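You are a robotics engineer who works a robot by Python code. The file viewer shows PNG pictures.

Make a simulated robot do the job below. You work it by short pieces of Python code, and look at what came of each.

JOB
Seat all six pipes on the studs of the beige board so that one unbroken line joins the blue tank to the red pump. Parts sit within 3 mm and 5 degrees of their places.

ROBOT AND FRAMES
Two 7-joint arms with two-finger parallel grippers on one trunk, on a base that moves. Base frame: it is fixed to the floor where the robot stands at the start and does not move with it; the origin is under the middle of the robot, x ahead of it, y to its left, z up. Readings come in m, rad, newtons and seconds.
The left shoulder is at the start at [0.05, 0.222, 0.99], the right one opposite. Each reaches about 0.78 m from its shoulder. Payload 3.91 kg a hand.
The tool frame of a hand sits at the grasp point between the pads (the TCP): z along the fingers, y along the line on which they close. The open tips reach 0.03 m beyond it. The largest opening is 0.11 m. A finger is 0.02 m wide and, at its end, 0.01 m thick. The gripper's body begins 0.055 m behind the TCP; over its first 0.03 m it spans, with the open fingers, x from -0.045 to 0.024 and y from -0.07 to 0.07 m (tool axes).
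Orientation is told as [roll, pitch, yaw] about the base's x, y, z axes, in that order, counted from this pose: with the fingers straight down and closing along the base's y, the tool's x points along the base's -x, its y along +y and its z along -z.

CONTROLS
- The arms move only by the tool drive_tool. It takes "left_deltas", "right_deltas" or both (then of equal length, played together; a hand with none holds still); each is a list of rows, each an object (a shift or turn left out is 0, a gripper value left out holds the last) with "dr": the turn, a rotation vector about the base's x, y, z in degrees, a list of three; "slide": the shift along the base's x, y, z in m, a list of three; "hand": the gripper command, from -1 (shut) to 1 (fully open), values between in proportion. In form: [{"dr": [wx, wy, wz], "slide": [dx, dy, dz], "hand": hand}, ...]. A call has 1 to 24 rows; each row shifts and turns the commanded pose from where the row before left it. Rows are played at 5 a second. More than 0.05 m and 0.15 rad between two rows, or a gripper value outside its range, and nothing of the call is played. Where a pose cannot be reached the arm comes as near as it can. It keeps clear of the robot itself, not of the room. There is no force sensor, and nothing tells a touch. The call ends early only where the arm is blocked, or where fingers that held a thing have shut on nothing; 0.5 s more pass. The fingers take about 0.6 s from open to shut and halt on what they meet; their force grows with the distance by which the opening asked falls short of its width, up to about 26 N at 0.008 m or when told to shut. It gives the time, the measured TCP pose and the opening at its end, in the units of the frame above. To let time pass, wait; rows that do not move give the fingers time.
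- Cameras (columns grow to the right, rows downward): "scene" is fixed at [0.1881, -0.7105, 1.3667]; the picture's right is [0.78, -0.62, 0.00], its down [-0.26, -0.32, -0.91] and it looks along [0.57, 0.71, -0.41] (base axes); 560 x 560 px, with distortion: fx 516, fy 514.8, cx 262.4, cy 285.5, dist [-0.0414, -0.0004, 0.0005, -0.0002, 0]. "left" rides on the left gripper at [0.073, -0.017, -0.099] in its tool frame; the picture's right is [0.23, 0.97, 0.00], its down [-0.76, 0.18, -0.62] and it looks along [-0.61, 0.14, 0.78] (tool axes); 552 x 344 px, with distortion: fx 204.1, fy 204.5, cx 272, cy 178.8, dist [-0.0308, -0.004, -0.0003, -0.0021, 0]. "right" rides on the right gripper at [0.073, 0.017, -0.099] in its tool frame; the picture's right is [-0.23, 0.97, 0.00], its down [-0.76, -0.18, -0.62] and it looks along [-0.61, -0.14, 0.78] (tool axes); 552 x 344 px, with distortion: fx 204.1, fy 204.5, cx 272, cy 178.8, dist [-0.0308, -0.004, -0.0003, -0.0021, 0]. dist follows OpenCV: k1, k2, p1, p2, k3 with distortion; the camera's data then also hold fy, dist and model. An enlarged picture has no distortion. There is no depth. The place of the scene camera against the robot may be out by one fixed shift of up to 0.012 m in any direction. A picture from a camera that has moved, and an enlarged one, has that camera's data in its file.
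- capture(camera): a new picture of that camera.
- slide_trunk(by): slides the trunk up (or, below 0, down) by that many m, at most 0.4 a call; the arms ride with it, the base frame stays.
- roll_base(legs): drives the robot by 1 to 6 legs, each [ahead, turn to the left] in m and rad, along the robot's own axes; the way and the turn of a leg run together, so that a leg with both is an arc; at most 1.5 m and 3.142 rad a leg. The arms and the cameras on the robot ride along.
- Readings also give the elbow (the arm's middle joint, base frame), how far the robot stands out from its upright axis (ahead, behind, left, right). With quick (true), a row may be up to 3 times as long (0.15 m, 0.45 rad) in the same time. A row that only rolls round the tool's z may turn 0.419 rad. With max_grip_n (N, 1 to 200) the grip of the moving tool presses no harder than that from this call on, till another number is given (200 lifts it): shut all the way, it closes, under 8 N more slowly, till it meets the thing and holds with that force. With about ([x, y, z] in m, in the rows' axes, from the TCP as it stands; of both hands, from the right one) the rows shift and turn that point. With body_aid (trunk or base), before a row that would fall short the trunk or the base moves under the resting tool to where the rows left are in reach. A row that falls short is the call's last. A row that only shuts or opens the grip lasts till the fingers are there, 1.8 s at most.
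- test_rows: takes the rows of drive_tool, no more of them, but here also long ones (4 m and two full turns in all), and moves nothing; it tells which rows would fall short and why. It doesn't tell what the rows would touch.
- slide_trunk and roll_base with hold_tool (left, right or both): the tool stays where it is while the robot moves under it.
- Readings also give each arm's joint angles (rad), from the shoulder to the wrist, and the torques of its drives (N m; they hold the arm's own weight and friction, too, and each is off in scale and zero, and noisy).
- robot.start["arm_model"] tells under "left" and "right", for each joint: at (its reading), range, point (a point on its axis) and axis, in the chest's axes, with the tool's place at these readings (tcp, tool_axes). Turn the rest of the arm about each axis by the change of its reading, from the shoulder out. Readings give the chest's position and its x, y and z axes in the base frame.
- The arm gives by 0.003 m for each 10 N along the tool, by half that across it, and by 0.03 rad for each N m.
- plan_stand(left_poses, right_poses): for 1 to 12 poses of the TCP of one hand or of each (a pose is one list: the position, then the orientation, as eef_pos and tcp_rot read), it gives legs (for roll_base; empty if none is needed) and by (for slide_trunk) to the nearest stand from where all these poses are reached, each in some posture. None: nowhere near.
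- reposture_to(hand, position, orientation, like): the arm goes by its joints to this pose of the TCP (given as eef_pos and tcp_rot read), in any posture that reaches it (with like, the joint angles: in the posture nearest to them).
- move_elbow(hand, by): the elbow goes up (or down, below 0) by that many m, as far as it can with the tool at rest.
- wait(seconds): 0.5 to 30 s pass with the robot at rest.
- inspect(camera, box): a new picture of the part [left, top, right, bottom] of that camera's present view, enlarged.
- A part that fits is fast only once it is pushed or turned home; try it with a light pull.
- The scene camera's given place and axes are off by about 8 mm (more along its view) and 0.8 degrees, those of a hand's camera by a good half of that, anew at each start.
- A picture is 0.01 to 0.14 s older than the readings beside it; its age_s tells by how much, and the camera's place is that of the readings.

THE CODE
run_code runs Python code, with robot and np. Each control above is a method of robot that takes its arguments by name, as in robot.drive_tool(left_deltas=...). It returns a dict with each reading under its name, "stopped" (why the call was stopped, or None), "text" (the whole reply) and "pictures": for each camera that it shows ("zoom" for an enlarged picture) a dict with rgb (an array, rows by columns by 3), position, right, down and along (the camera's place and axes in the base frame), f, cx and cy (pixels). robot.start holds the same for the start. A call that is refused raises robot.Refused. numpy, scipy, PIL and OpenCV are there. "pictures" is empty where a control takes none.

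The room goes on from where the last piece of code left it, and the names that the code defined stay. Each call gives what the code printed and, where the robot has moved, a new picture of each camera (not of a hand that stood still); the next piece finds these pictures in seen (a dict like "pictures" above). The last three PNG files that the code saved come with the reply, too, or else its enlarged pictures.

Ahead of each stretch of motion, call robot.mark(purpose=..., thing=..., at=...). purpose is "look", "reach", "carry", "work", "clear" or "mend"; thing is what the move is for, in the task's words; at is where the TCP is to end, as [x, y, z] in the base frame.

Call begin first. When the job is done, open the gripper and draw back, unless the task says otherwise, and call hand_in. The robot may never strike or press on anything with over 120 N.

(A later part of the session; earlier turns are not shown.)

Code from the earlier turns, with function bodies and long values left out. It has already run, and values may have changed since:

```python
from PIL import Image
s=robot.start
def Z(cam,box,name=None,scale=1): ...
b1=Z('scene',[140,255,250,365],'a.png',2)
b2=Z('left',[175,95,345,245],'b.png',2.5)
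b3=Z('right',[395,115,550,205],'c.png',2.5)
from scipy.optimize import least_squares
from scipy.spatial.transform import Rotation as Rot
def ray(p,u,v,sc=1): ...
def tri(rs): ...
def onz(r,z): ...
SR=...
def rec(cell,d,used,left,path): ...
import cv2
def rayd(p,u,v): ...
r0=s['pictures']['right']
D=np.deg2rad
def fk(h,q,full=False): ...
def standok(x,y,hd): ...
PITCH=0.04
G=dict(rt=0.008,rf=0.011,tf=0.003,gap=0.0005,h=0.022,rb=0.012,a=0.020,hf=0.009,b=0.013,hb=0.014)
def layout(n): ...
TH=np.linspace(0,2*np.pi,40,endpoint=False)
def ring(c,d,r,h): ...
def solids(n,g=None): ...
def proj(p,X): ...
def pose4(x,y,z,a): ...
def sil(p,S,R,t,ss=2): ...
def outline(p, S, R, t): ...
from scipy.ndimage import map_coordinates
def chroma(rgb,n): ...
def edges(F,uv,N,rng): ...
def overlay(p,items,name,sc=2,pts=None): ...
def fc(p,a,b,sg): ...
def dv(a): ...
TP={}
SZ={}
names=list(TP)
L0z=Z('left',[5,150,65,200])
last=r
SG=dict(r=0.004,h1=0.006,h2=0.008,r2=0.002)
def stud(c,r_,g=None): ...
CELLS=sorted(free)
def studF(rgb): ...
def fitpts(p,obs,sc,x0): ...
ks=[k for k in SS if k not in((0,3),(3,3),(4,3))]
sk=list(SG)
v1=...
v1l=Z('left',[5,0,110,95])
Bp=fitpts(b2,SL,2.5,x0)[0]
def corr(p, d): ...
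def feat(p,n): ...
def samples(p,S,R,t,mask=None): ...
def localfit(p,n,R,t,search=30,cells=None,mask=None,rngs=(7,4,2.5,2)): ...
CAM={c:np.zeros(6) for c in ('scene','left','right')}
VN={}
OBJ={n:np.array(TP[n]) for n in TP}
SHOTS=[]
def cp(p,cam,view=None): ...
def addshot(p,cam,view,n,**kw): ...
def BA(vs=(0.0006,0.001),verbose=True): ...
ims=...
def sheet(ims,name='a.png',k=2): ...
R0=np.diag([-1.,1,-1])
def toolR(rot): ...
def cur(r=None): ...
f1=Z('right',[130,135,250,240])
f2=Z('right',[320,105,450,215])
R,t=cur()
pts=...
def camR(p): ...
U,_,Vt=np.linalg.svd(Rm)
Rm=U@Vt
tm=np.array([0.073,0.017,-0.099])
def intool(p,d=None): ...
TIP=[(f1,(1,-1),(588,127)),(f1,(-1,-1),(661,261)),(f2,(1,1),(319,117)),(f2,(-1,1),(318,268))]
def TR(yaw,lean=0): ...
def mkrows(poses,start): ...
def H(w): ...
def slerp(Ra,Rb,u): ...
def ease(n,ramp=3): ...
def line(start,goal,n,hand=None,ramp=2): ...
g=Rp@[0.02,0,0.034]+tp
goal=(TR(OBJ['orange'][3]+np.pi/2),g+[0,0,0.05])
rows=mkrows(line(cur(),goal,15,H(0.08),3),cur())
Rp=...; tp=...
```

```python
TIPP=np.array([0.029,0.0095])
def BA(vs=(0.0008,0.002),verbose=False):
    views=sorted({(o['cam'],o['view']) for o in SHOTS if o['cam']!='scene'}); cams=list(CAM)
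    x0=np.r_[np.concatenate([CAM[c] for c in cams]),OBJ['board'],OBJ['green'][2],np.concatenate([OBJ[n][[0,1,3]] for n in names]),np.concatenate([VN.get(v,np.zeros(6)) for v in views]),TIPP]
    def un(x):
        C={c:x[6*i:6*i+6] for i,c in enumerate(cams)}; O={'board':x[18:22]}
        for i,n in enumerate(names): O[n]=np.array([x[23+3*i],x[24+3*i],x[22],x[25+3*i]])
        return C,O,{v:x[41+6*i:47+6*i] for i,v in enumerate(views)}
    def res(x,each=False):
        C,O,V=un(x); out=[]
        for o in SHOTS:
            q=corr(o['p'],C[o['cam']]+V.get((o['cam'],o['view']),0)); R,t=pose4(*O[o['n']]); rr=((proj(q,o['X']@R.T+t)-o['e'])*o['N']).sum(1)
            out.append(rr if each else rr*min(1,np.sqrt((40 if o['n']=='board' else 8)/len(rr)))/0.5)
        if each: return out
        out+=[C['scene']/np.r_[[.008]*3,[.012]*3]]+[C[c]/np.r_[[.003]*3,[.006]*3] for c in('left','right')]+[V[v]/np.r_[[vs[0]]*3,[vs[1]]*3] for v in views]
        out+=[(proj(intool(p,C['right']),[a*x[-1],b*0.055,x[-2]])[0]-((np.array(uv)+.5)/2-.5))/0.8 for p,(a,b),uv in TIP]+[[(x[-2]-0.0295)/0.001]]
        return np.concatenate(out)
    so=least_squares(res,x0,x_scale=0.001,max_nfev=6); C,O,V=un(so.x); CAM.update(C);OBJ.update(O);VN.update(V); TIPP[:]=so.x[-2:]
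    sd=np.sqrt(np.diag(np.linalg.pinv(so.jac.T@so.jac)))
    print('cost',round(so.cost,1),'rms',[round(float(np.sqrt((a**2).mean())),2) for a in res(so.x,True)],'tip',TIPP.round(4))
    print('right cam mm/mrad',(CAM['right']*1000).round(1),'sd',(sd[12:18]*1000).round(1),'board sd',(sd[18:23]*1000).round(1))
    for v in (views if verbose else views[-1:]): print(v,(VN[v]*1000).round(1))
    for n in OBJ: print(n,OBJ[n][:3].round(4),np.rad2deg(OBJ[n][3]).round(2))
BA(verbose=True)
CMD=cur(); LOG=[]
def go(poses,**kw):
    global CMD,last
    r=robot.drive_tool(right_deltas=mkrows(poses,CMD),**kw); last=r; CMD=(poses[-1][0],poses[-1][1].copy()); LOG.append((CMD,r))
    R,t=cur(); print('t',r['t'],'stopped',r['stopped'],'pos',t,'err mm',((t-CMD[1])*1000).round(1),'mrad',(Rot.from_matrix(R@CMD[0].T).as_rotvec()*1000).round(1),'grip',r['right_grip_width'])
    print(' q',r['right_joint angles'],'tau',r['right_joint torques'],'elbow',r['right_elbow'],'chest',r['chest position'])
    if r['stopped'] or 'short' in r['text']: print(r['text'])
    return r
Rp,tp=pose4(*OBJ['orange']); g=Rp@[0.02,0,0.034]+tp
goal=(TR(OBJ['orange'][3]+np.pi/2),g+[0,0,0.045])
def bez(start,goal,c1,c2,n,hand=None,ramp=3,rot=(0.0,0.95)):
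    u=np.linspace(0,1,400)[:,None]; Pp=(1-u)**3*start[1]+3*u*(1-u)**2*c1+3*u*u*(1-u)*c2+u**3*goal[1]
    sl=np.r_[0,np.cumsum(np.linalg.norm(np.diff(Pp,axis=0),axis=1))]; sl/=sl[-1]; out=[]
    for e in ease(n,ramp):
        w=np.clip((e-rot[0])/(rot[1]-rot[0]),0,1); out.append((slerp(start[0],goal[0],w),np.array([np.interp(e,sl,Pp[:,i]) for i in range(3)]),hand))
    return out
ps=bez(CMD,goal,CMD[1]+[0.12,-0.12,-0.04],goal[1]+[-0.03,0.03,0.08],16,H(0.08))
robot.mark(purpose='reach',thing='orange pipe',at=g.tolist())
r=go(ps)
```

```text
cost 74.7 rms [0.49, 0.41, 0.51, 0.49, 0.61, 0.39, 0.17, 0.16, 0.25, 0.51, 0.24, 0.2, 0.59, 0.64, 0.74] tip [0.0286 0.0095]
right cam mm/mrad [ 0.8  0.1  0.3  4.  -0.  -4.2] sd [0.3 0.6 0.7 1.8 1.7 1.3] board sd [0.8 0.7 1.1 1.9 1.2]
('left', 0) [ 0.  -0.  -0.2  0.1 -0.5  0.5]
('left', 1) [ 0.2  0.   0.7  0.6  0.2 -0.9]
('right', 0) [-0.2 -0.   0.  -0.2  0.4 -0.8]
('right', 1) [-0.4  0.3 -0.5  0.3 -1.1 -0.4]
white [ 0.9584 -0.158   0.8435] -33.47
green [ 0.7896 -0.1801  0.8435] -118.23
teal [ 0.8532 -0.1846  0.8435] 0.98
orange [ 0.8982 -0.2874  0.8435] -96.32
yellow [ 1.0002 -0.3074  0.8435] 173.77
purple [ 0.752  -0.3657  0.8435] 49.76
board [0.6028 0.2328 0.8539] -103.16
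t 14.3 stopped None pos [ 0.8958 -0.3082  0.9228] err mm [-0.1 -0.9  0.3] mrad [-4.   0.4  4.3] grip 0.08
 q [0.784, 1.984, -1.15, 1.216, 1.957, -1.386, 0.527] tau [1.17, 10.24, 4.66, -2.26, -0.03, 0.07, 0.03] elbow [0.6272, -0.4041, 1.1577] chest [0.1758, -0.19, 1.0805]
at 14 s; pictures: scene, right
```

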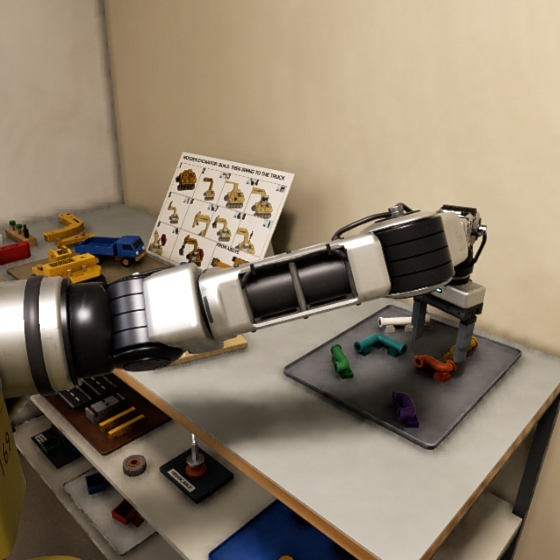

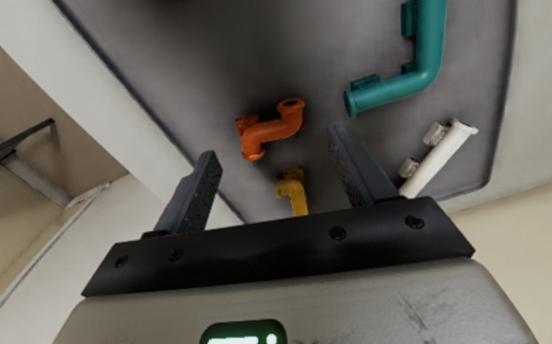

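```python
def projd(p,X):
    X=np.atleast_2d(X)-p['position']; z=X@p['along']; x=X@p['right']/z; y=X@p['down']/z; k1,k2,p1,p2,_=p['dist']; r2=np.minimum(x*x+y*y,3.5); k=1+k1*r2+k2*r2*r2
    return np.c_[p['cx']+p['f']*(x*k+2*p1*x*y+p2*(r2+2*x*x)),p['cy']+p['fy']*(y*k+p1*(r2+2*y*y)+2*p2*x*y)]
def zoomon(cam,X,m=8):
    p=robot.capture(camera=cam)['pictures'][cam]; uv=projd(cp(p,cam),X); Hh,W=p['rgb'].shape[:2]
    return Z(cam,[max(0,uv[:,0].min()-m),max(0,uv[:,1].min()-m),min(W,uv[:,0].max()+m),min(Hh,uv[:,1].max()+m)])
def fingers(w):
    S=[]
    for sg in(-1,1):
        S.append(np.array([[x,sg*(w/2+y),z] for x in(-.0105,.0105) for y in(-0.0003,.011) for z in(0.030,-0.005)]))
        S.append(np.array([[x,sg*(w/2+y),z] for x in(-.0105,.0105) for y in(-0.0003,.017) for z in(0.0,-0.056)]))
    S.append(np.array([[x,y,z] for x in(-.045,.021) for y in(-.07,.07) for z in(-.053,-.07)]))
    return S
def handmask(p,w=None):
    m=sil(intool(p),fingers(last['right_grip_width'] if w is None else w),np.eye(3),np.zeros(3),1); return cv2.dilate(m,np.ones((9,9),np.uint8))
def wpts(n,pose=None):
    R,t=pose or pose4(*OBJ[n]); return np.concatenate(solids(n))@R.T+t
VIEW=2
def looktray(ns):
    ims=[]
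    for n in ns:
        p=zoomon('right',wpts(n)); ims.append(addshot(p,'right',VIEW,n,search=14,mask=handmask(p)))
    return ims
ims=looktray(['orange','teal','yellow','white']); sheet(ims); BA()
```

```text
right 2 orange (326, 363, 0.27)
right 2 teal (339, 368, 0.45)
right 2 yellow (190, 220, 0.28)
right 2 white (218, 240, 0.23)
cost 148.2 rms [0.49, 0.47, 0.6, 0.5, 0.69, 0.42, 0.18, 0.16, 0.26, 0.51, 0.24, 0.19, 0.59, 0.71, 0.74, 1.43, 0.75, 1.05, 0.62] tip [0.0285 0.0095]
right cam mm/mrad [ 0.5  0.1  0.3  3.8  1.4 -3.9] sd [0.2 0.6 0.7 1.5 1.4 1.2] board sd [0.7 0.5 1.1 1.4 1.1]
('right', 2) [-0.1 -0.3 -0.6 -0.3  0.9  1.6]
white [ 0.9582 -0.1573  0.8434] -33.36
green [ 0.7899 -0.1796  0.8434] -118.14
teal [ 0.8534 -0.184   0.8434] 1.0
orange [ 0.8985 -0.2866  0.8434] -96.32
yellow [ 1.     -0.3064  0.8434] 173.76
purple [ 0.7527 -0.3651  0.8434] 49.85
board [0.6027 0.233  0.8537] -103.08
at 14 s; pictures: a.png
```

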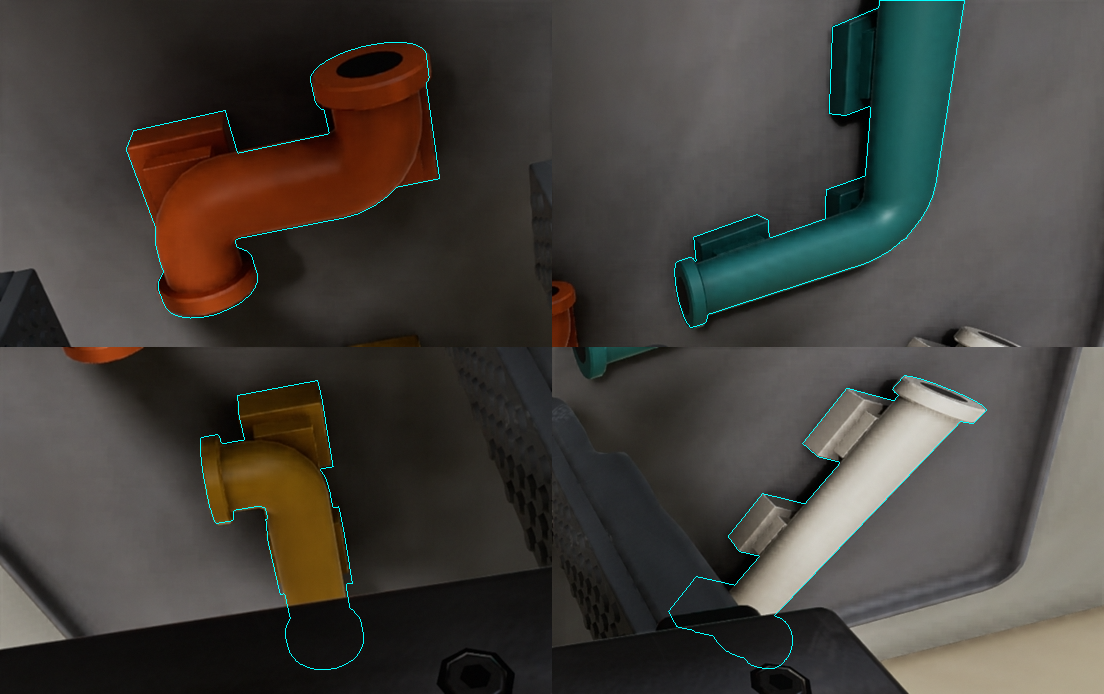

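```python
Rp,tp=pose4(*OBJ['orange']); g=Rp@[0.02,0,0.0322]+tp
goal=(TR(OBJ['orange'][3]+np.pi/2),g)
robot.mark(purpose='reach',thing='orange pipe',at=g.tolist())
ps=line(CMD,goal,4,H(0.072))+[(goal[0],goal[1],-1)]
r=go(ps)
def inhand(n,guess,search=10,show=True):
    R,t=cur(); p=zoomon('right',wpts(n,(R@guess[0],R@guess[1]+t))); q=intool(p)
    o=localfit(q,n,*guess,search=search,mask=handmask(p)); 
    print('in hand',o['q'],'t mm',(o['t']*1000).round(2),'vs guess mm',((o['t']-guess[1])*1000).round(2),'deg',np.rad2deg(Rot.from_matrix(o['R']@guess[0].T).as_rotvec()).round(2))
    o['p']=p; o['im']=overlay(q,[(o['S'],o['R'],o['t'])],None,2); return o
R,t=cur(); IH=inhand('orange',(R.T@Rp,R.T@(tp-t))); Image.fromarray(IH['im']).save('a.png')
Image.fromarray(zoomon('scene',wpts('orange'),20)['rgb']).save('b.png')
```

```text
t 16.6 stopped None pos [ 0.8972 -0.3055  0.877 ] err mm [0.9 0.9 1.4] mrad [-4.   0.4  6.2] grip 0.0594
 q [0.801, 1.939, -1.278, 1.222, 1.976, -1.264, 0.524] tau [1.44, 10.24, 4.92, -2.22, 0.06, -0.03, 0.04] elbow [0.6343, -0.3986, 1.1473] chest [0.1759, -0.19, 1.0805]
in hand (247, 289, 0.29) t mm [ 0.37 20.07 32.39] vs guess mm [-0.26  0.97 -1.08] deg [-1.47 -0.17 -0.52]
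at 17 s; pictures: scene, right, a.png, b.png
```

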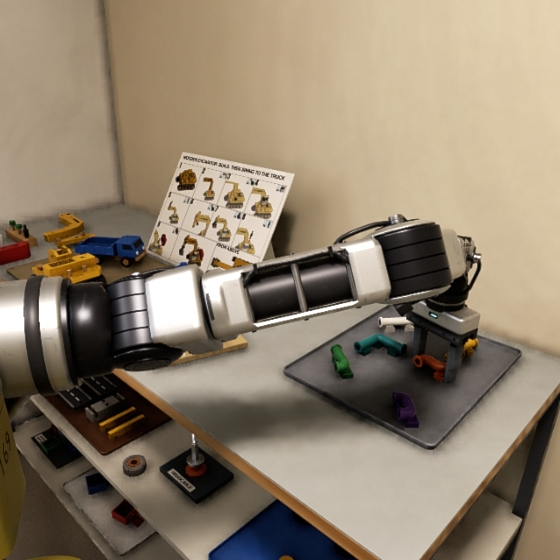

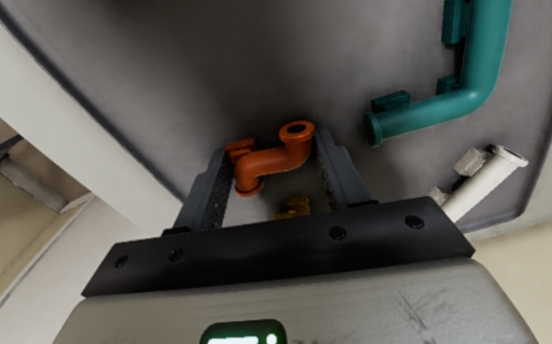

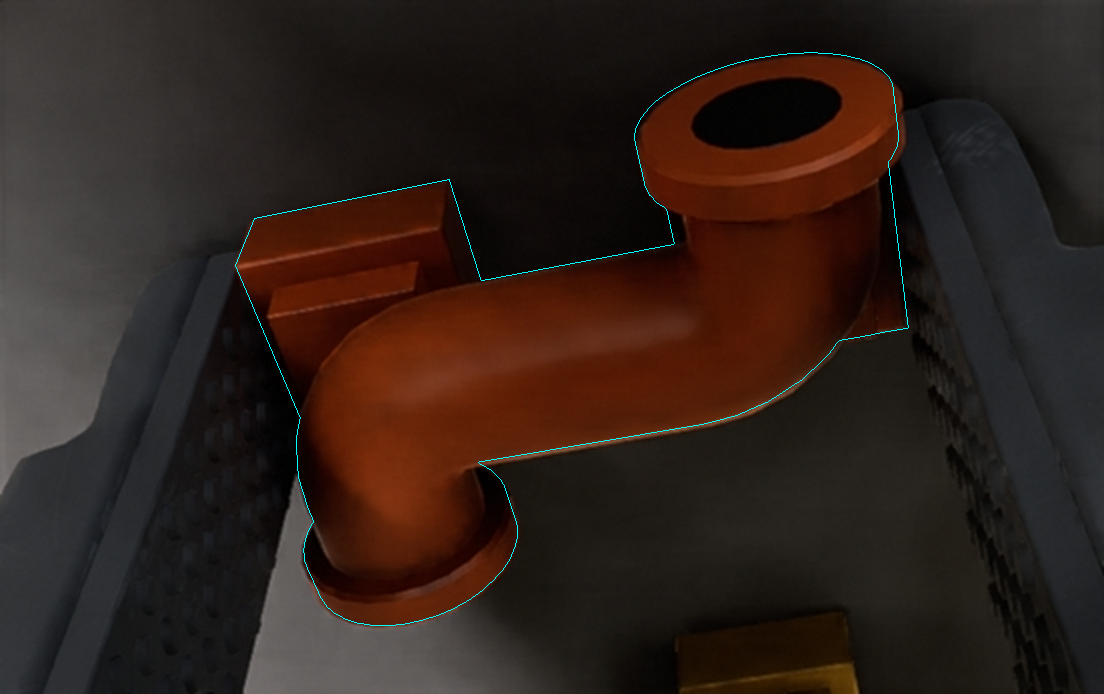

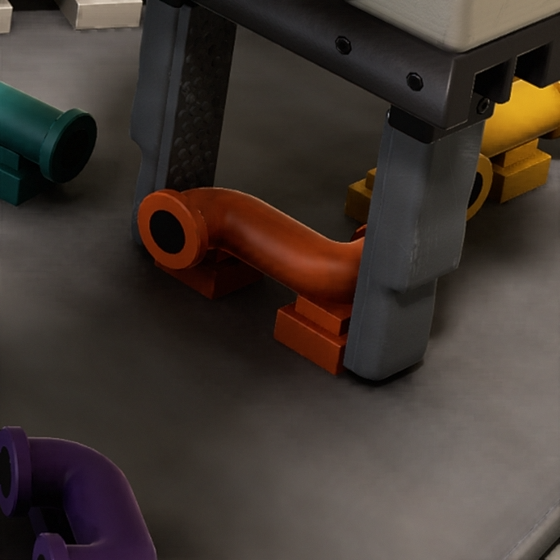

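```python
PL={'orange':(0,2,90),'green':(1,2,0),'yellow':(1,1,0),'purple':(0,1,-90),'white':(1,0,0),'teal':(3,1,90)}
def mul(A,B): return A[0]@B[0],A[0]@B[1]+A[1]
def inv(A): return A[0].T,-A[0].T@A[1]
def onboard(n,dz=0): c,r_,a=PL[n]; return pose4(c*PITCH,r_*PITCH,dz,D(a))
def target(n,dz=0): return mul(pose4(*OBJ['board']),onboard(n,dz))
GR=(np.array([[0,-1.,0],[-1,0,0],[0,0,-1]]),np.array([0.0004,0.020,0.033])); print(IH['R'].round(2))
goal=mul(target('orange',0.026),inv(GR)); print(goal[1],np.rad2deg(Rot.from_matrix(goal[0]@R0).as_euler('xyz')))
def carry(start,goal,n,up=0.085,up2=0.075,rot=(0.05,0.9),side=np.zeros(3),hand=None):
    # a rounded arch: up, across, down
    a,b=start[1],goal[1]; C=np.array([a,a+[0,0,up*0.8],a+(b-a)*0.12+[0,0,up*1.15]+side,b+(a-b)*0.12+[0,0,up2*1.15]+side,b+[0,0,up2*0.8],b])
    from math import comb
    u=np.linspace(0,1,600)[:,None]; Pp=sum(comb(5,i)*u**i*(1-u)**(5-i)*C[i] for i in range(6))
    sl=np.r_[0,np.cumsum(np.linalg.norm(np.diff(Pp,axis=0),axis=1))]; sl/=sl[-1]; out=[]
    for e in ease(n,3.5):
        w=np.clip((e-rot[0])/(rot[1]-rot[0]),0,1); out.append((slerp(start[0],goal[0],w),np.array([np.interp(e,sl,Pp[:,i]) for i in range(3)]),hand))
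    return out
def fits(ps,start):
    rows=mkrows(ps,start); return max(np.linalg.norm(r['slide']) for r in rows)<0.049 and max(np.linalg.norm(r['dr']) for r in rows)<8.4
def auto(f,n0=6):
    for n in range(n0,25):
        ps=f(n)
        if fits(ps,CMD): return ps
    raise ValueError('too long')
ps=auto(lambda n:carry(CMD,goal,n,0.08,0.055,side=np.array([-0.02,0,0])),17)
print(np.array([p[1] for p in ps]).round(3)); tr=robot.test_rows(right_deltas=mkrows(ps,CMD))['text']; print(tr)
if tr.startswith('every'):
    robot.mark(purpose='carry',thing='orange pipe',at=(goal[1]-[0,0,0.026]).tolist()); r=go(ps)
```

```text
[[-0.   -1.    0.  ]
 [-1.    0.   -0.03]
 [ 0.03 -0.   -1.  ]]
[0.700232   0.21070426 0.91268454] [ 0.          0.         76.91701145]
[[ 0.896 -0.306  0.884]
 [ 0.892 -0.299  0.904]
 [ 0.88  -0.275  0.923]
 [ 0.863 -0.237  0.937]
 [ 0.846 -0.198  0.946]
 [ 0.829 -0.158  0.952]
 [ 0.813 -0.118  0.956]
 [ 0.797 -0.077  0.958]
 [ 0.782 -0.037  0.96 ]
 [ 0.766  0.004  0.96 ]
 [ 0.752  0.045  0.96 ]
 [ 0.737  0.086  0.958]
 [ 0.724  0.128  0.954]
 [ 0.711  0.169  0.947]
 [ 0.703  0.198  0.935]
 [ 0.7    0.21   0.92 ]
 [ 0.7    0.211  0.913]]
every row is in reach
t 20.6 stopped None pos [0.6986 0.2104 0.9133] err mm [-1.6 -0.3  0.6] mrad [ 3.2 -3.8  3.5] grip 0.0594
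 q [1.422, 0.639, -1.148, 0.995, 1.279, -1.777, 0.113] tau [16.62, 1.16, 4.66, 1.36, 0.04, -0.04, 0.04] elbow [0.6445, -0.0722, 1.0505] chest [0.1753, -0.1881, 1.079]
at 21 s; pictures: scene, right
```

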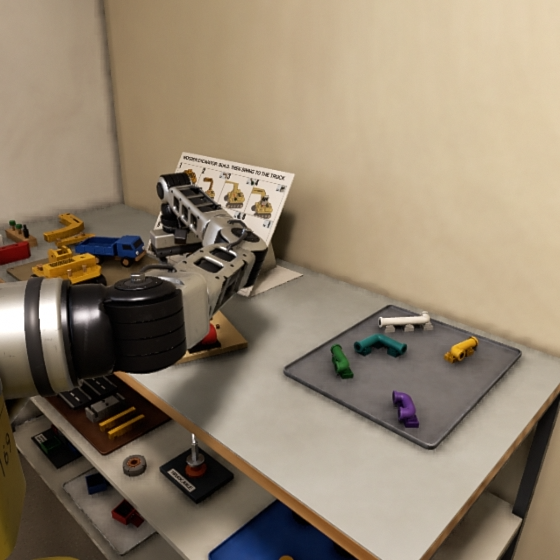

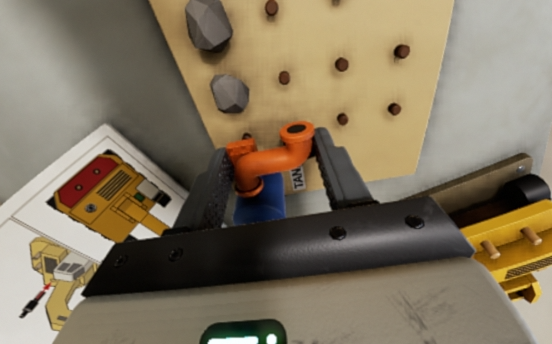

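```python
VIEW=3
pb=Z('right',[225,0,420,135]); ph=zoomon('right',wpts('orange',mul(cur(),GR))); pl=zoomon('left',np.r_[wpts('orange',mul(cur(),GR)),wpts('orange',target('orange'))],8)
im=addshot(pb,'right',VIEW,'board',cells=[(0,0),(0,1),(1,0),(1,1),(1,2),(2,2)],search=10)
Image.fromarray(im).resize((1104,694),Image.BICUBIC).save('a.png')
overlay(intool(ph),[(solids('orange'),*GR)],'b.png',2.0.__int__())
overlay(cp(pl,'left',1),[(solids('orange'),*mul(cur(),GR))],'c.png',2)
BA()
```

```text
right 3 board (141, 158, 0.24)
cost 154.8 rms [0.48, 0.47, 0.61, 0.5, 0.69, 0.42, 0.18, 0.16, 0.26, 0.51, 0.24, 0.19, 0.59, 0.72, 0.74, 1.42, 0.76, 1.05, 0.62, 0.26] tip [0.0285 0.0095]
right cam mm/mrad [ 0.5  0.1  0.3  3.7  1.3 -3.5] sd [0.2 0.6 0.7 1.4 1.3 1.1] board sd [0.5 0.4 1.  1.2 1. ]
('right', 3) [ 0.8  0.1 -0.3 -0.2  1.4  0.1]
white [ 0.9585 -0.1577  0.8434] -33.4
green [ 0.7901 -0.1799  0.8434] -118.19
teal [ 0.8536 -0.1844  0.8434] 0.96
orange [ 0.8987 -0.2869  0.8434] -96.36
yellow [ 1.0001 -0.3068  0.8434] 173.72
purple [ 0.7527 -0.3653  0.8434] 49.81
board [0.6033 0.2328 0.8536] -103.13
at 21 s; pictures: a.png, b.png, c.png
```

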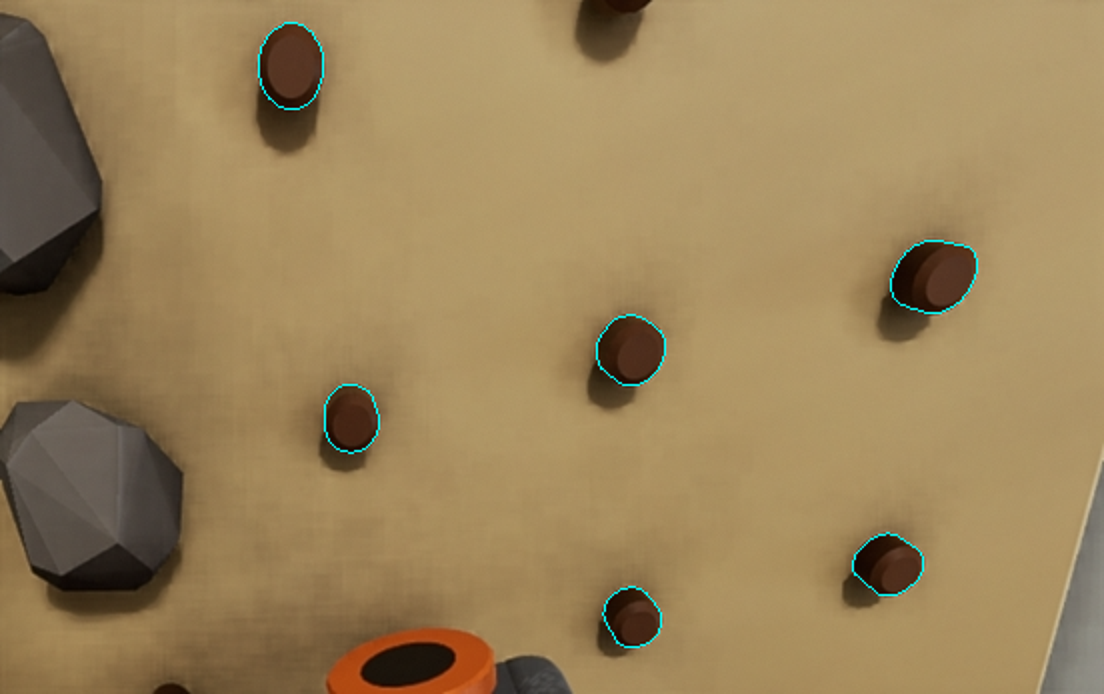

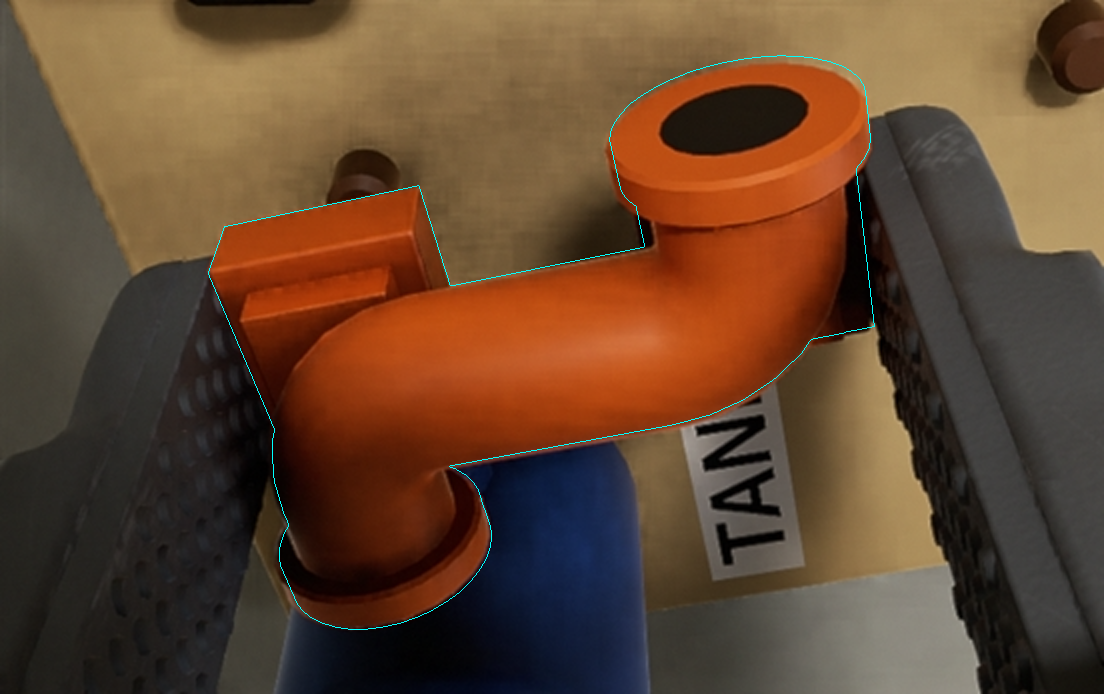

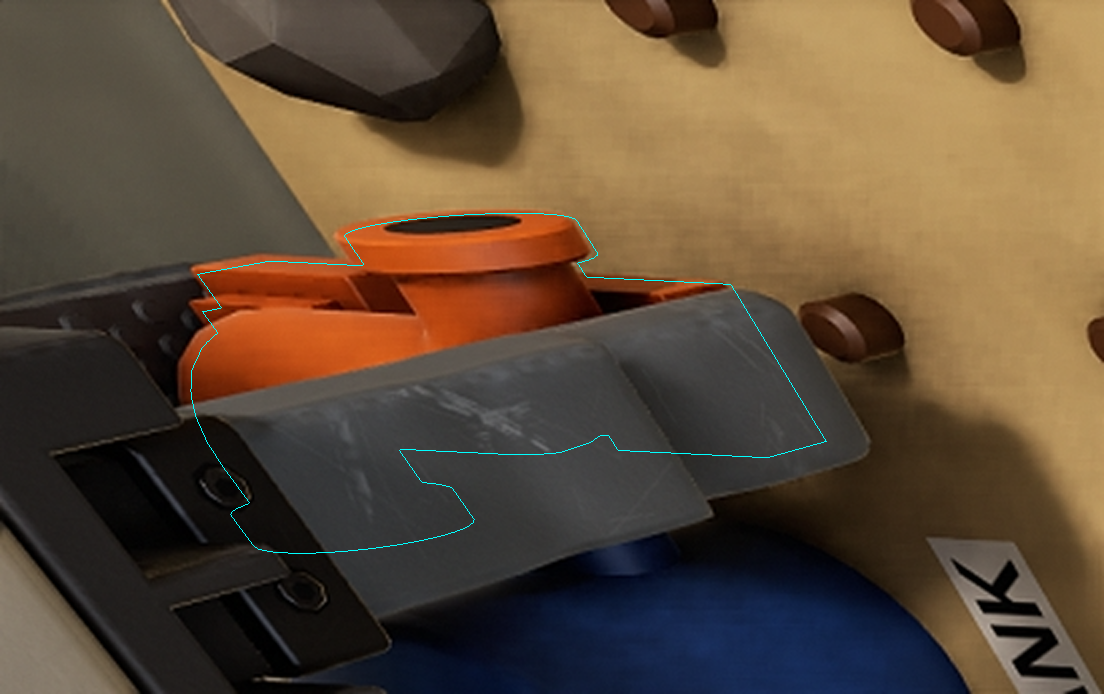

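```python
G.update(ch=0.0005,rf=0.0104,gap=0.001,rd=0.0056,b=0.0135)
_sol=solids
def ends(n,g):
    L=layout(n); return [(L[0][0]-L[0][1]*(PITCH/2-g['gap']),-L[0][1]),(L[-1][0]+L[-1][2]*(PITCH/2-g['gap']),L[-1][2])]
def solids(n,g=None):
    g=g or G; S=_sol(n,g)[:-2]
    for e,d in ends(n,g): S.append(np.concatenate([ring(e-d*a,d,r_,g['h']) for a,r_ in ((0,g['rf']-g['ch']),(g['ch'],g['rf']),(g['tf']-g['ch'],g['rf']),(g['tf'],g['rf']-g['ch']))]))
    return S
def allpts(n,g): return np.concatenate(solids(n,g)+[ring(e,d,g['rd'],g['h']) for e,d in ends(n,g)])
def edges2(rgb,F,uv,N,rng,thr):
    ts=np.arange(-rng,rng+0.01,0.125); Pq=uv[:,None,:]+N[:,None,:]*ts[None,:,None]
    def df(A,w): return map_coordinates(A,[Pq[...,1]-w*N[:,None,1],Pq[...,0]-w*N[:,None,0]],order=1,mode='nearest')-map_coordinates(A,[Pq[...,1]+w*N[:,None,1],Pq[...,0]+w*N[:,None,0]],order=1,mode='nearest')
    f=cv2.GaussianBlur(rgb.astype(np.float32),(0,0),0.6); g=np.sqrt(sum(df(f[...,i],0.8)**2 for i in range(3))); c=df(F,2.0)
    g=g*np.clip(c/thr,0,1); k=(g*(1-0.3*(ts/rng)**2)).argmax(1); ii=np.arange(len(k))
    return uv+N*ts[k][:,None],(g[ii,k]>7)&(c[ii,k]>thr)&(k>0)&(k<len(ts)-1)
def pfeat(p,n):
    if n=='white':
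        f=cv2.GaussianBlur(p['rgb'].astype(np.float32),(0,0),0.7); return np.log(f[...,2]+20)/4
    return chroma(p['rgb'],n)
def pipeobs(p,n,R,t,rng,mask=None,g=None):
    g=g or G; S=solids(n,g); I,J,W_,N=outline(p,S,R,t); A=allpts(n,g); uvA=proj(p,A@R.T+t); uv=uvA[I]*(1-W_[:,None])+uvA[J]*W_[:,None]
    e,k=edges2(p['rgb'],pfeat(p,n),uv,N,rng,0.04); off=sum(len(x) for x in S); out=[(I,J,W_,N,e,k)]
    for j,(e_,d) in enumerate(ends(n,g)):
        v=p['position']-(R@np.r_[e_,g['h']]+t); 
        if (R@np.r_[d,0])@v/np.linalg.norm(v)>0.2:
            I=off+40*j+np.arange(40); uv=uvA[I]; T=np.roll(uv,-1,0)-np.roll(uv,1,0); N=np.c_[T[:,1],-T[:,0]]; N/=np.linalg.norm(N,axis=1)[:,None]; N*=np.sign((N*(uv-uv.mean(0))).sum(1))[:,None]
            e,k=edges2(p['rgb'],-pfeat(p,n),uv,N,rng,0.04); out.append((I,I,np.zeros(40),N,e,k))
    I,J,W_,N,e,k=[np.concatenate(a) for a in zip(*out)]
    if mask is not None:
        u=e.round().astype(int); k&=mask[u[:,1].clip(0,mask.shape[0]-1),u[:,0].clip(0,mask.shape[1]-1)]==0
    return I[k],J[k],W_[k],N[k],e[k]
its=[dict(p=cp(o['p'],o['cam'],o['view']),n=o['n'],P=pose4(*OBJ[o['n']]),m=handmask(o['p'],0.08) if o['view']==2 else None,o=o) for o in SHOTS if o['n']!='board']
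its.append(dict(p=intool(ph),n='orange',P=GR,m=None,o=None))
gk=['rt','rf','tf','gap','h','rb','a','hf','rd','ch']; x=np.r_[[G[k] for k in gk],np.zeros(6*len(its))]
def pp(it,d): return Rot.from_rotvec(d[3:]).as_matrix()@it['P'][0],it['P'][1]+d[:3]
for rng in (5,3,2):
    g=dict(G,**dict(zip(gk,x))); obs=[pipeobs(it['p'],it['n'],*pp(it,x[10+6*i:16+6*i]),rng,it['m'],g) for i,it in enumerate(its)]; cache={}
    def res(x,each=False):
        key=tuple(x[:10])
        if key not in cache: g=dict(G,**dict(zip(gk,x))); cache[key]={n:allpts(n,g) for n in names}
        o=[]
        for i,it in enumerate(its):
            I,J,W_,N,e=obs[i]; d=x[10+6*i:16+6*i]; R,t=pp(it,d); A=cache[key][it['n']]; X=A[I]*(1-W_[:,None])+A[J]*W_[:,None]
            rr=((proj(it['p'],X@R.T+t)-e)*N).sum(1); o.append(rr if each else np.r_[np.sign(rr)*np.sqrt(np.log1p((rr/0.6)**2))*0.6,d[3:]/0.003])
        return o if each else np.concatenate(o)
    so=least_squares(res,x,x_scale=0.001,max_nfev=10); x=so.x; print([round(float(np.median(abs(a))),2) for a in res(x,True)])
G.update(dict(zip(gk,x))); print({k:round(float(v)*1000,2) for k,v in G.items()})
for i,it in enumerate(its): print(it['n'],(x[10+6*i:16+6*i]*1000).round(1))
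for i,(it,rr) in enumerate(zip(its,res(x,True))):
    if it['o'] is not None:
        I,J,W_,N,e=obs[i]; A=allpts(it['n'],G); k=abs(rr)<1; it['o'].update(X=(A[I]*(1-W_[:,None])+A[J]*W_[:,None])[k],N=N[k],e=e[k])
overlay(its[-1]['p'],[(solids('orange'),*pp(its[-1],x[-6:]))],'a.png',2)
BA()
```

```text
[0.18, 0.2, 0.31, 0.26, 0.17, 0.17, 0.29, 0.23, 0.21, 0.27, 0.18, 0.32, 0.26, 0.19, 0.35]
[0.14, 0.19, 0.26, 0.24, 0.14, 0.15, 0.25, 0.23, 0.21, 0.23, 0.19, 0.3, 0.24, 0.15, 0.29]
[0.13, 0.14, 0.26, 0.24, 0.13, 0.13, 0.25, 0.25, 0.23, 0.25, 0.14, 0.27, 0.22, 0.13, 0.25]
{'rt': 7.99, 'rf': 10.45, 'tf': 4.13, 'gap': 0.79, 'h': 18.71, 'rb': 9.72, 'a': 19.81, 'hf': 8.64, 'b': 13.5, 'hb': 14.0, 'ch': 0.52, 'rd': 5.92}
white [ 0.1  0.3 -0.1  0.3  0.3  1.1]
green [-0.7 -0.6  0.6  0.1 -0.2  2.7]
teal [ 1.5  1.1 -1.1 -2.2  2.5 -1.4]
orange [-2.7 -1.5  2.   0.4 -0.1 -1.5]
yellow [-1.2 -0.8  0.9  0.   0.7  1.1]
purple [-0.5 -0.3  0.4 -0.5  1.5 -0.3]
purple [-0.5  0.7  0.4  1.5  1.2 -0.4]
green [-0.5  0.2  0.5 -1.1  0.7  2.3]
teal [ 0.2 -0.1 -0.3  0.3  1.1  0.1]
white [-2.4  0.7  1.9  1.1  2.9  2.5]
orange [-0.3  0.2  0.7  5.1 -0.5 -0.8]
teal [ 0.3 -0.1 -0.2  1.   4.8  0.9]
yellow [-0.7 -0.1  1.2  0.4  0.6 -0.6]
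white [-0.6 -0.6  0.7  0.6  0.   1.6]
orange [-0.5 -0.2  0.1 -5.9  2.9  4.7]
cost 68.0 rms [0.3, 0.25, 0.52, 0.4, 0.3, 0.26, 0.18, 0.16, 0.25, 0.36, 0.24, 0.2, 0.32, 0.42, 0.43, 0.43, 0.51, 0.45, 0.31, 0.26] tip [0.0285 0.0095]
right cam mm/mrad [ 0.5  0.2  0.3  4.4  1.3 -3.5] sd [0.2 0.6 0.7 1.4 1.3 1.1] board sd [0.5 0.4 1.  1.2 1. ]
('right', 3) [ 0.7  0.1 -0.3 -0.3  1.1  0.4]
white [ 0.9579 -0.1576  0.8434] -33.35
green [ 0.7897 -0.1798  0.8434] -118.02
teal [ 0.8532 -0.1843  0.8434] 0.97
orange [ 0.8983 -0.2866  0.8434] -96.48
yellow [ 0.9998 -0.3067  0.8434] 173.76
purple [ 0.7523 -0.3651  0.8434] 49.77
board [0.6033 0.2327 0.8536] -103.15
at 21 s; pictures: a.png
```

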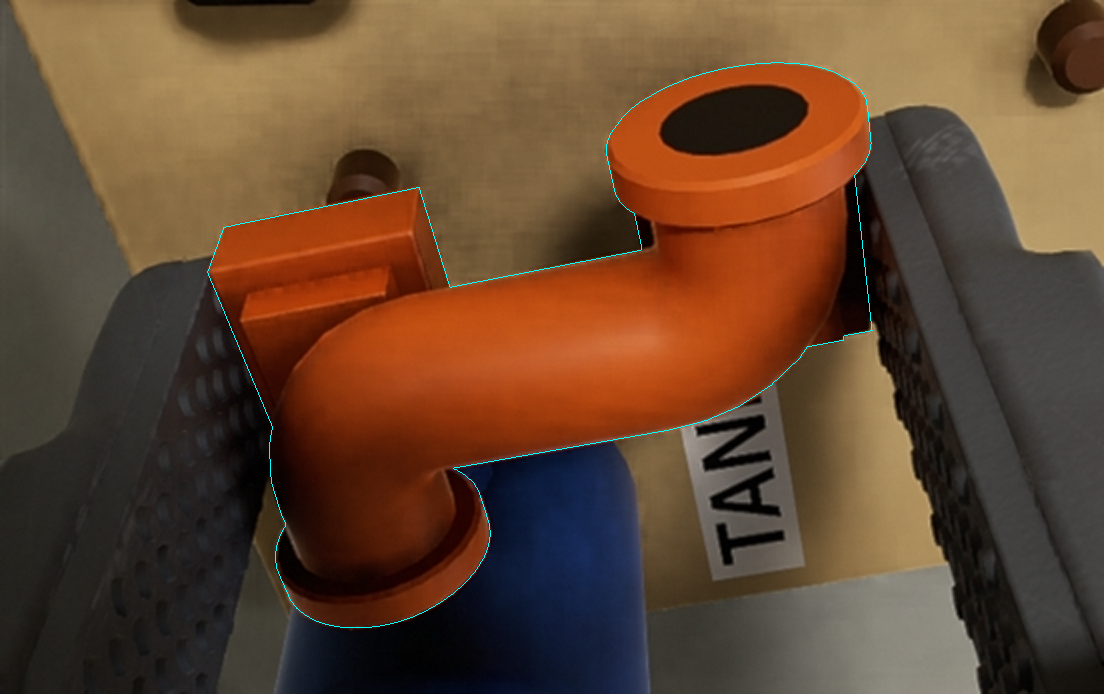

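```python
def rob(rr,c=0.6): return np.sign(rr)*np.sqrt(np.log1p((rr/c)**2))*c
def pipefit(qs,n,P0,masks=None,sp=0.003,sr=0.005,rngs=(9,5,3,2)):
    masks=masks or [None]*len(qs); A=allpts(n,G); c0=P0[0]@A.mean(0)+P0[1]; x=np.zeros(6)
    def ps(x): dR=Rot.from_rotvec(x[3:]).as_matrix(); return dR@P0[0],dR@(P0[1]-c0)+c0+x[:3]
    for rng in rngs:
        ob=[pipeobs(q,n,*ps(x),rng,m) for q,m in zip(qs,masks)]; Xs=[A[I]*(1-W_[:,None])+A[J]*W_[:,None] for I,J,W_,N,e in ob]
        def raw(x): R,t=ps(x); return np.concatenate([((proj(q,X@R.T+t)-o[4])*o[3]).sum(1) for q,X,o in zip(qs,Xs,ob)])
        x=least_squares(lambda x:np.r_[rob(raw(x),0.3*rng),x[:3]/sp,x[3:]/sr],x,x_scale=0.001).x
    rr=raw(x); k=abs(rr[:len(Xs[0])])<1
    return dict(P=ps(x),x=x,q=(len(rr),round(float(np.median(abs(rr))),2),round(float((abs(rr)<1).mean()),2)),X=Xs[0][k],N=ob[0][3][k],e=ob[0][4][k])
PLACED=[]
def usedcells():
    return {tuple(np.round((onboard(n)[0]@np.r_[c,0]+onboard(n)[1])[:2]/PITCH).astype(int)) for n in PLACED for c,_,_ in layout(n)}
def cyl(c,r_,rad,h): return np.concatenate([np.c_[c*PITCH+rad*np.cos(TH),r_*PITCH+rad*np.sin(TH),np.full(40,z)] for z in(0,h)])
FIX=[cyl(1,3,.016,.02),cyl(2,3,.016,.02),cyl(4,0,.016,.02),cyl(5.1,2,.02,.045),cyl(5.1,1.3,.018,.034),cyl(4.7,2,.01,.029)]
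def boardfit(held=None):
    B0=mul(inv(cur()),pose4(*OBJ['board'])); full=robot.capture(camera='right')['pictures']['right']; ft=intool(full)
    occ=fingers(last['right_grip_width'])+[X@B0[0].T+B0[1] for X in FIX]
    for n in PLACED: R,t=mul(B0,onboard(n)); occ+=[X@R.T+t for X in solids(n)]
    if held: occ+=[X@held[1][0].T+held[1][1] for X in solids(held[0])]
    occ=[X for X in occ if ((X-ft['position'])@ft['along']).min()>0.01]
    sh=[]
    for k in CELLS:
        if k in usedcells(): continue
        X=stud(*k)@B0[0].T+B0[1]; uv=projd(ft,X)
        if uv.min()<3 or uv[:,0].max()>548 or uv[:,1].max()>300: continue
        c=uv.mean(0); l=np.clip(c[0]-46,0,552-92); tp_=np.clip(c[1]-29,0,344-58); q=intool(Z('right',[l,tp_,l+92,tp_+58]))
        m=cv2.dilate(sil(q,occ,np.eye(3),np.zeros(3),1),np.ones((21,21),np.uint8)); s_=sil(q,[stud(*k)],*B0,1)>0
        if s_.sum()==0 or (m[s_]>0).mean()>0.3: continue
        sh.append((k,q,m))
    x=np.zeros(6); c0=np.array([0,0,0.04])
    def ps(x): dR=Rot.from_rotvec(x[3:]).as_matrix(); return dR@B0[0],dR@(B0[1]-c0)+c0+x[:3]
    for rng in (16,8,4,2.5):
        ob=[]; R,t=ps(x)
        for k,q,m in sh:
            X,N=samples(q,[stud(*k)],R,t,m); f=cv2.GaussianBlur(q['rgb'].astype(np.float32),(0,0),0.7); F=(f[...,0]-f[...,1])/(f.sum(2)+30)*2-np.log(f[...,1]+20)*0.2
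            e,ok=edges2(q['rgb'],F,proj(q,X@R.T+t),N,rng,0.08); ob.append((q,X[ok],N[ok],e[ok]))
        def raw(x): R,t=ps(x); return np.concatenate([((proj(q,X@R.T+t)-e)*N).sum(1) for q,X,N,e in ob])
        x=least_squares(lambda x:np.r_[rob(raw(x),0.3*rng),x[:3]/0.002,x[3:]/0.002],x,x_scale=0.001).x
    rr=raw(x); print('board fit',[k for k,_,_ in sh],len(rr),round(float(np.median(abs(rr))),2),'d',(x*1000).round(2))
    return ps(x)
def measure(n,guess,img=True):
    p=zoomon('right',wpts(n,mul(cur(),guess)),6); o=pipefit([intool(p)],n,guess,[handmask(p)] if n not in('orange','purple') else None); print('pipe fit',o['q'],(o['x']*1000).round(2))
    B=boardfit((n,o['P'])); rel=mul(inv(B),o['P']); T=onboard(n)
    for c,_,_ in layout(n): print('  foot offset (c,r,z) mm',((rel[0]@np.r_[c,0]+rel[1]-T[0]@np.r_[c,0]-T[1])*1000).round(2))
    print('  turn deg',np.rad2deg(Rot.from_matrix(rel[0]@T[0].T).as_rotvec()).round(2))
    if img: overlay(intool(p),[(solids(n),*o['P']),([stud(*k) for k in CELLS if k not in usedcells()],*B)],'a.png',2)
    return o['P'],B
def aim(n,Pt,B,dz):
    # commanded pose that puts the held pipe dz above its seat
    return mul(CMD,mul(mul(B,onboard(n,dz)),inv(Pt)))
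Pt,B=measure('orange',GR)
goal=aim('orange',Pt,B,0.0095); print(mkrows([(*goal,None)],CMD))
```

```text
pipe fit (392, 0.25, 0.92) [-0.41 -0.34  0.04 -8.14  3.9   4.18]
board fit [(0, 0), (0, 1), (1, 0), (1, 1), (1, 2)] 340 0.7 d [-1.47  0.17  0.63  3.51  2.11  0.16]
  foot offset (c,r,z) mm [ 1.5  -1.64 27.42]
  foot offset (c,r,z) mm [ 1.47 -1.64 27.08]
  turn deg [-0.5   0.13  0.05]
[{'slide': [0.0016635142621818089, 0.00109699495954102, -0.01776016473888009], 'dr': [-0.2367387852193754, -0.45470577731798356, -0.04334030098426656]}]
at 21 s; pictures: a.png
```

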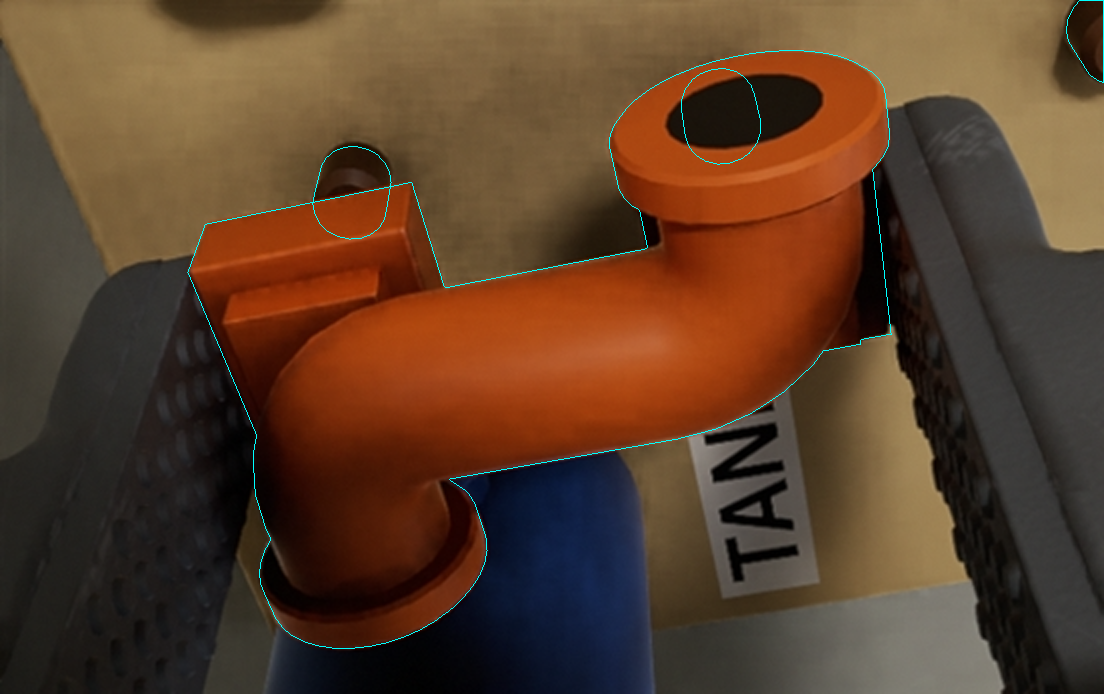

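```python
robot.mark(purpose='carry',thing='orange pipe',at=(goal[1]-[0,0,0.0095]).tolist())
r=go(line(CMD,goal,2))
# refit the stud shape from close pictures
B0=mul(inv(cur()),pose4(*OBJ['board'])); B=boardfit(('orange',Pt)); sh=[]
for k in [(0,0),(0,1),(1,0),(1,1),(1,2)]:
    p=zoomon('right',stud(*k)@pose4(*OBJ['board'])[0].T+OBJ['board'][:3],22); sh.append((k,intool(p)))
x=np.r_[np.zeros(6),[SG[k] for k in sk]]
for rng in (5,3,2):
    ob=[]
    def ps_(x): return Rot.from_rotvec(x[3:6]).as_matrix()@B[0],B[1]+x[:3]
    for k,q in sh:
        A=stud(*k,dict(zip(sk,x[6:]))); R,t=ps_(x); I,J,W_,N=outline(q,[A],R,t); X=A[I]*(1-W_[:,None])+A[J]*W_[:,None]
        f=cv2.GaussianBlur(q['rgb'].astype(np.float32),(0,0),0.7); F=(f[...,0]-f[...,1])/(f.sum(2)+30)*2-np.log(f[...,1]+20)*0.2
        e,ok=edges2(q['rgb'],F,proj(q,X@R.T+t),N,rng,0.08); ob.append((k,q,I[ok],J[ok],W_[ok],N[ok],e[ok]))
    def raw(x):
        R,t=ps_(x);o=[]
        for k,q,I,J,W_,N,e in ob:
            A=stud(*k,dict(zip(sk,x[6:]))); X=A[I]*(1-W_[:,None])+A[J]*W_[:,None]; o.append(((proj(q,X@R.T+t)-e)*N).sum(1))
        return np.concatenate(o)
    x=least_squares(lambda x:np.r_[rob(raw(x)),x[3:6]/0.002,(x[6:]-[SG[k] for k in sk])/0.0003],x,x_scale=0.001).x; print((x*1000).round(2),np.median(abs(raw(x))))
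SG.update(dict(zip(sk,x[6:])))
sheet([overlay(q,[([stud(*k)],*ps_(x))],None,1) for k,q in sh],'b.png')
Pt,B=measure('orange',Pt)
```

```text
t 21.3 stopped None pos [0.7011 0.2121 0.8967] err mm [-0.8  0.3  1.8] mrad [-1.5 -3.1  1.3] grip 0.0594
 q [1.396, 0.628, -1.155, 0.97, 1.264, -1.747, 0.101] tau [16.87, 0.89, 4.45, 1.73, -0.07, 0.03, 0.03] elbow [0.6455, -0.0691, 1.0413] chest [0.1753, -0.188, 1.079]
board fit [(0, 0), (0, 1), (1, 0), (1, 1), (1, 2)] 379 0.77 d [-1.53  0.52 -0.49  3.96  3.27  0.68]
[-0.07  0.01  0.22 -3.21 -0.68  0.1   3.99  6.43  7.34  2.91] 0.19777603151271228
[-0.08  0.01  0.23 -3.1  -0.74  0.17  4.    6.44  7.34  2.91] 0.20155563454128228
[-0.08  0.01  0.22 -3.04 -0.74  0.2   4.    6.43  7.34  2.91] 0.13249204312965635
pipe fit (395, 0.25, 0.92) [-0.02  0.01  0.05 -1.34 -0.18 -0.75]
board fit [(0, 0), (0, 1), (1, 0), (1, 1), (1, 2)] 391 0.15 d [-1.6   0.53  0.12  0.46  0.85  0.93]
  foot offset (c,r,z) mm [-0.43  1.   10.07]
  foot offset (c,r,z) mm [-0.4   1.   10.15]
  turn deg [ 0.12 -0.34 -0.04]
at 21 s; pictures: scene, right, b.png, a.png
```

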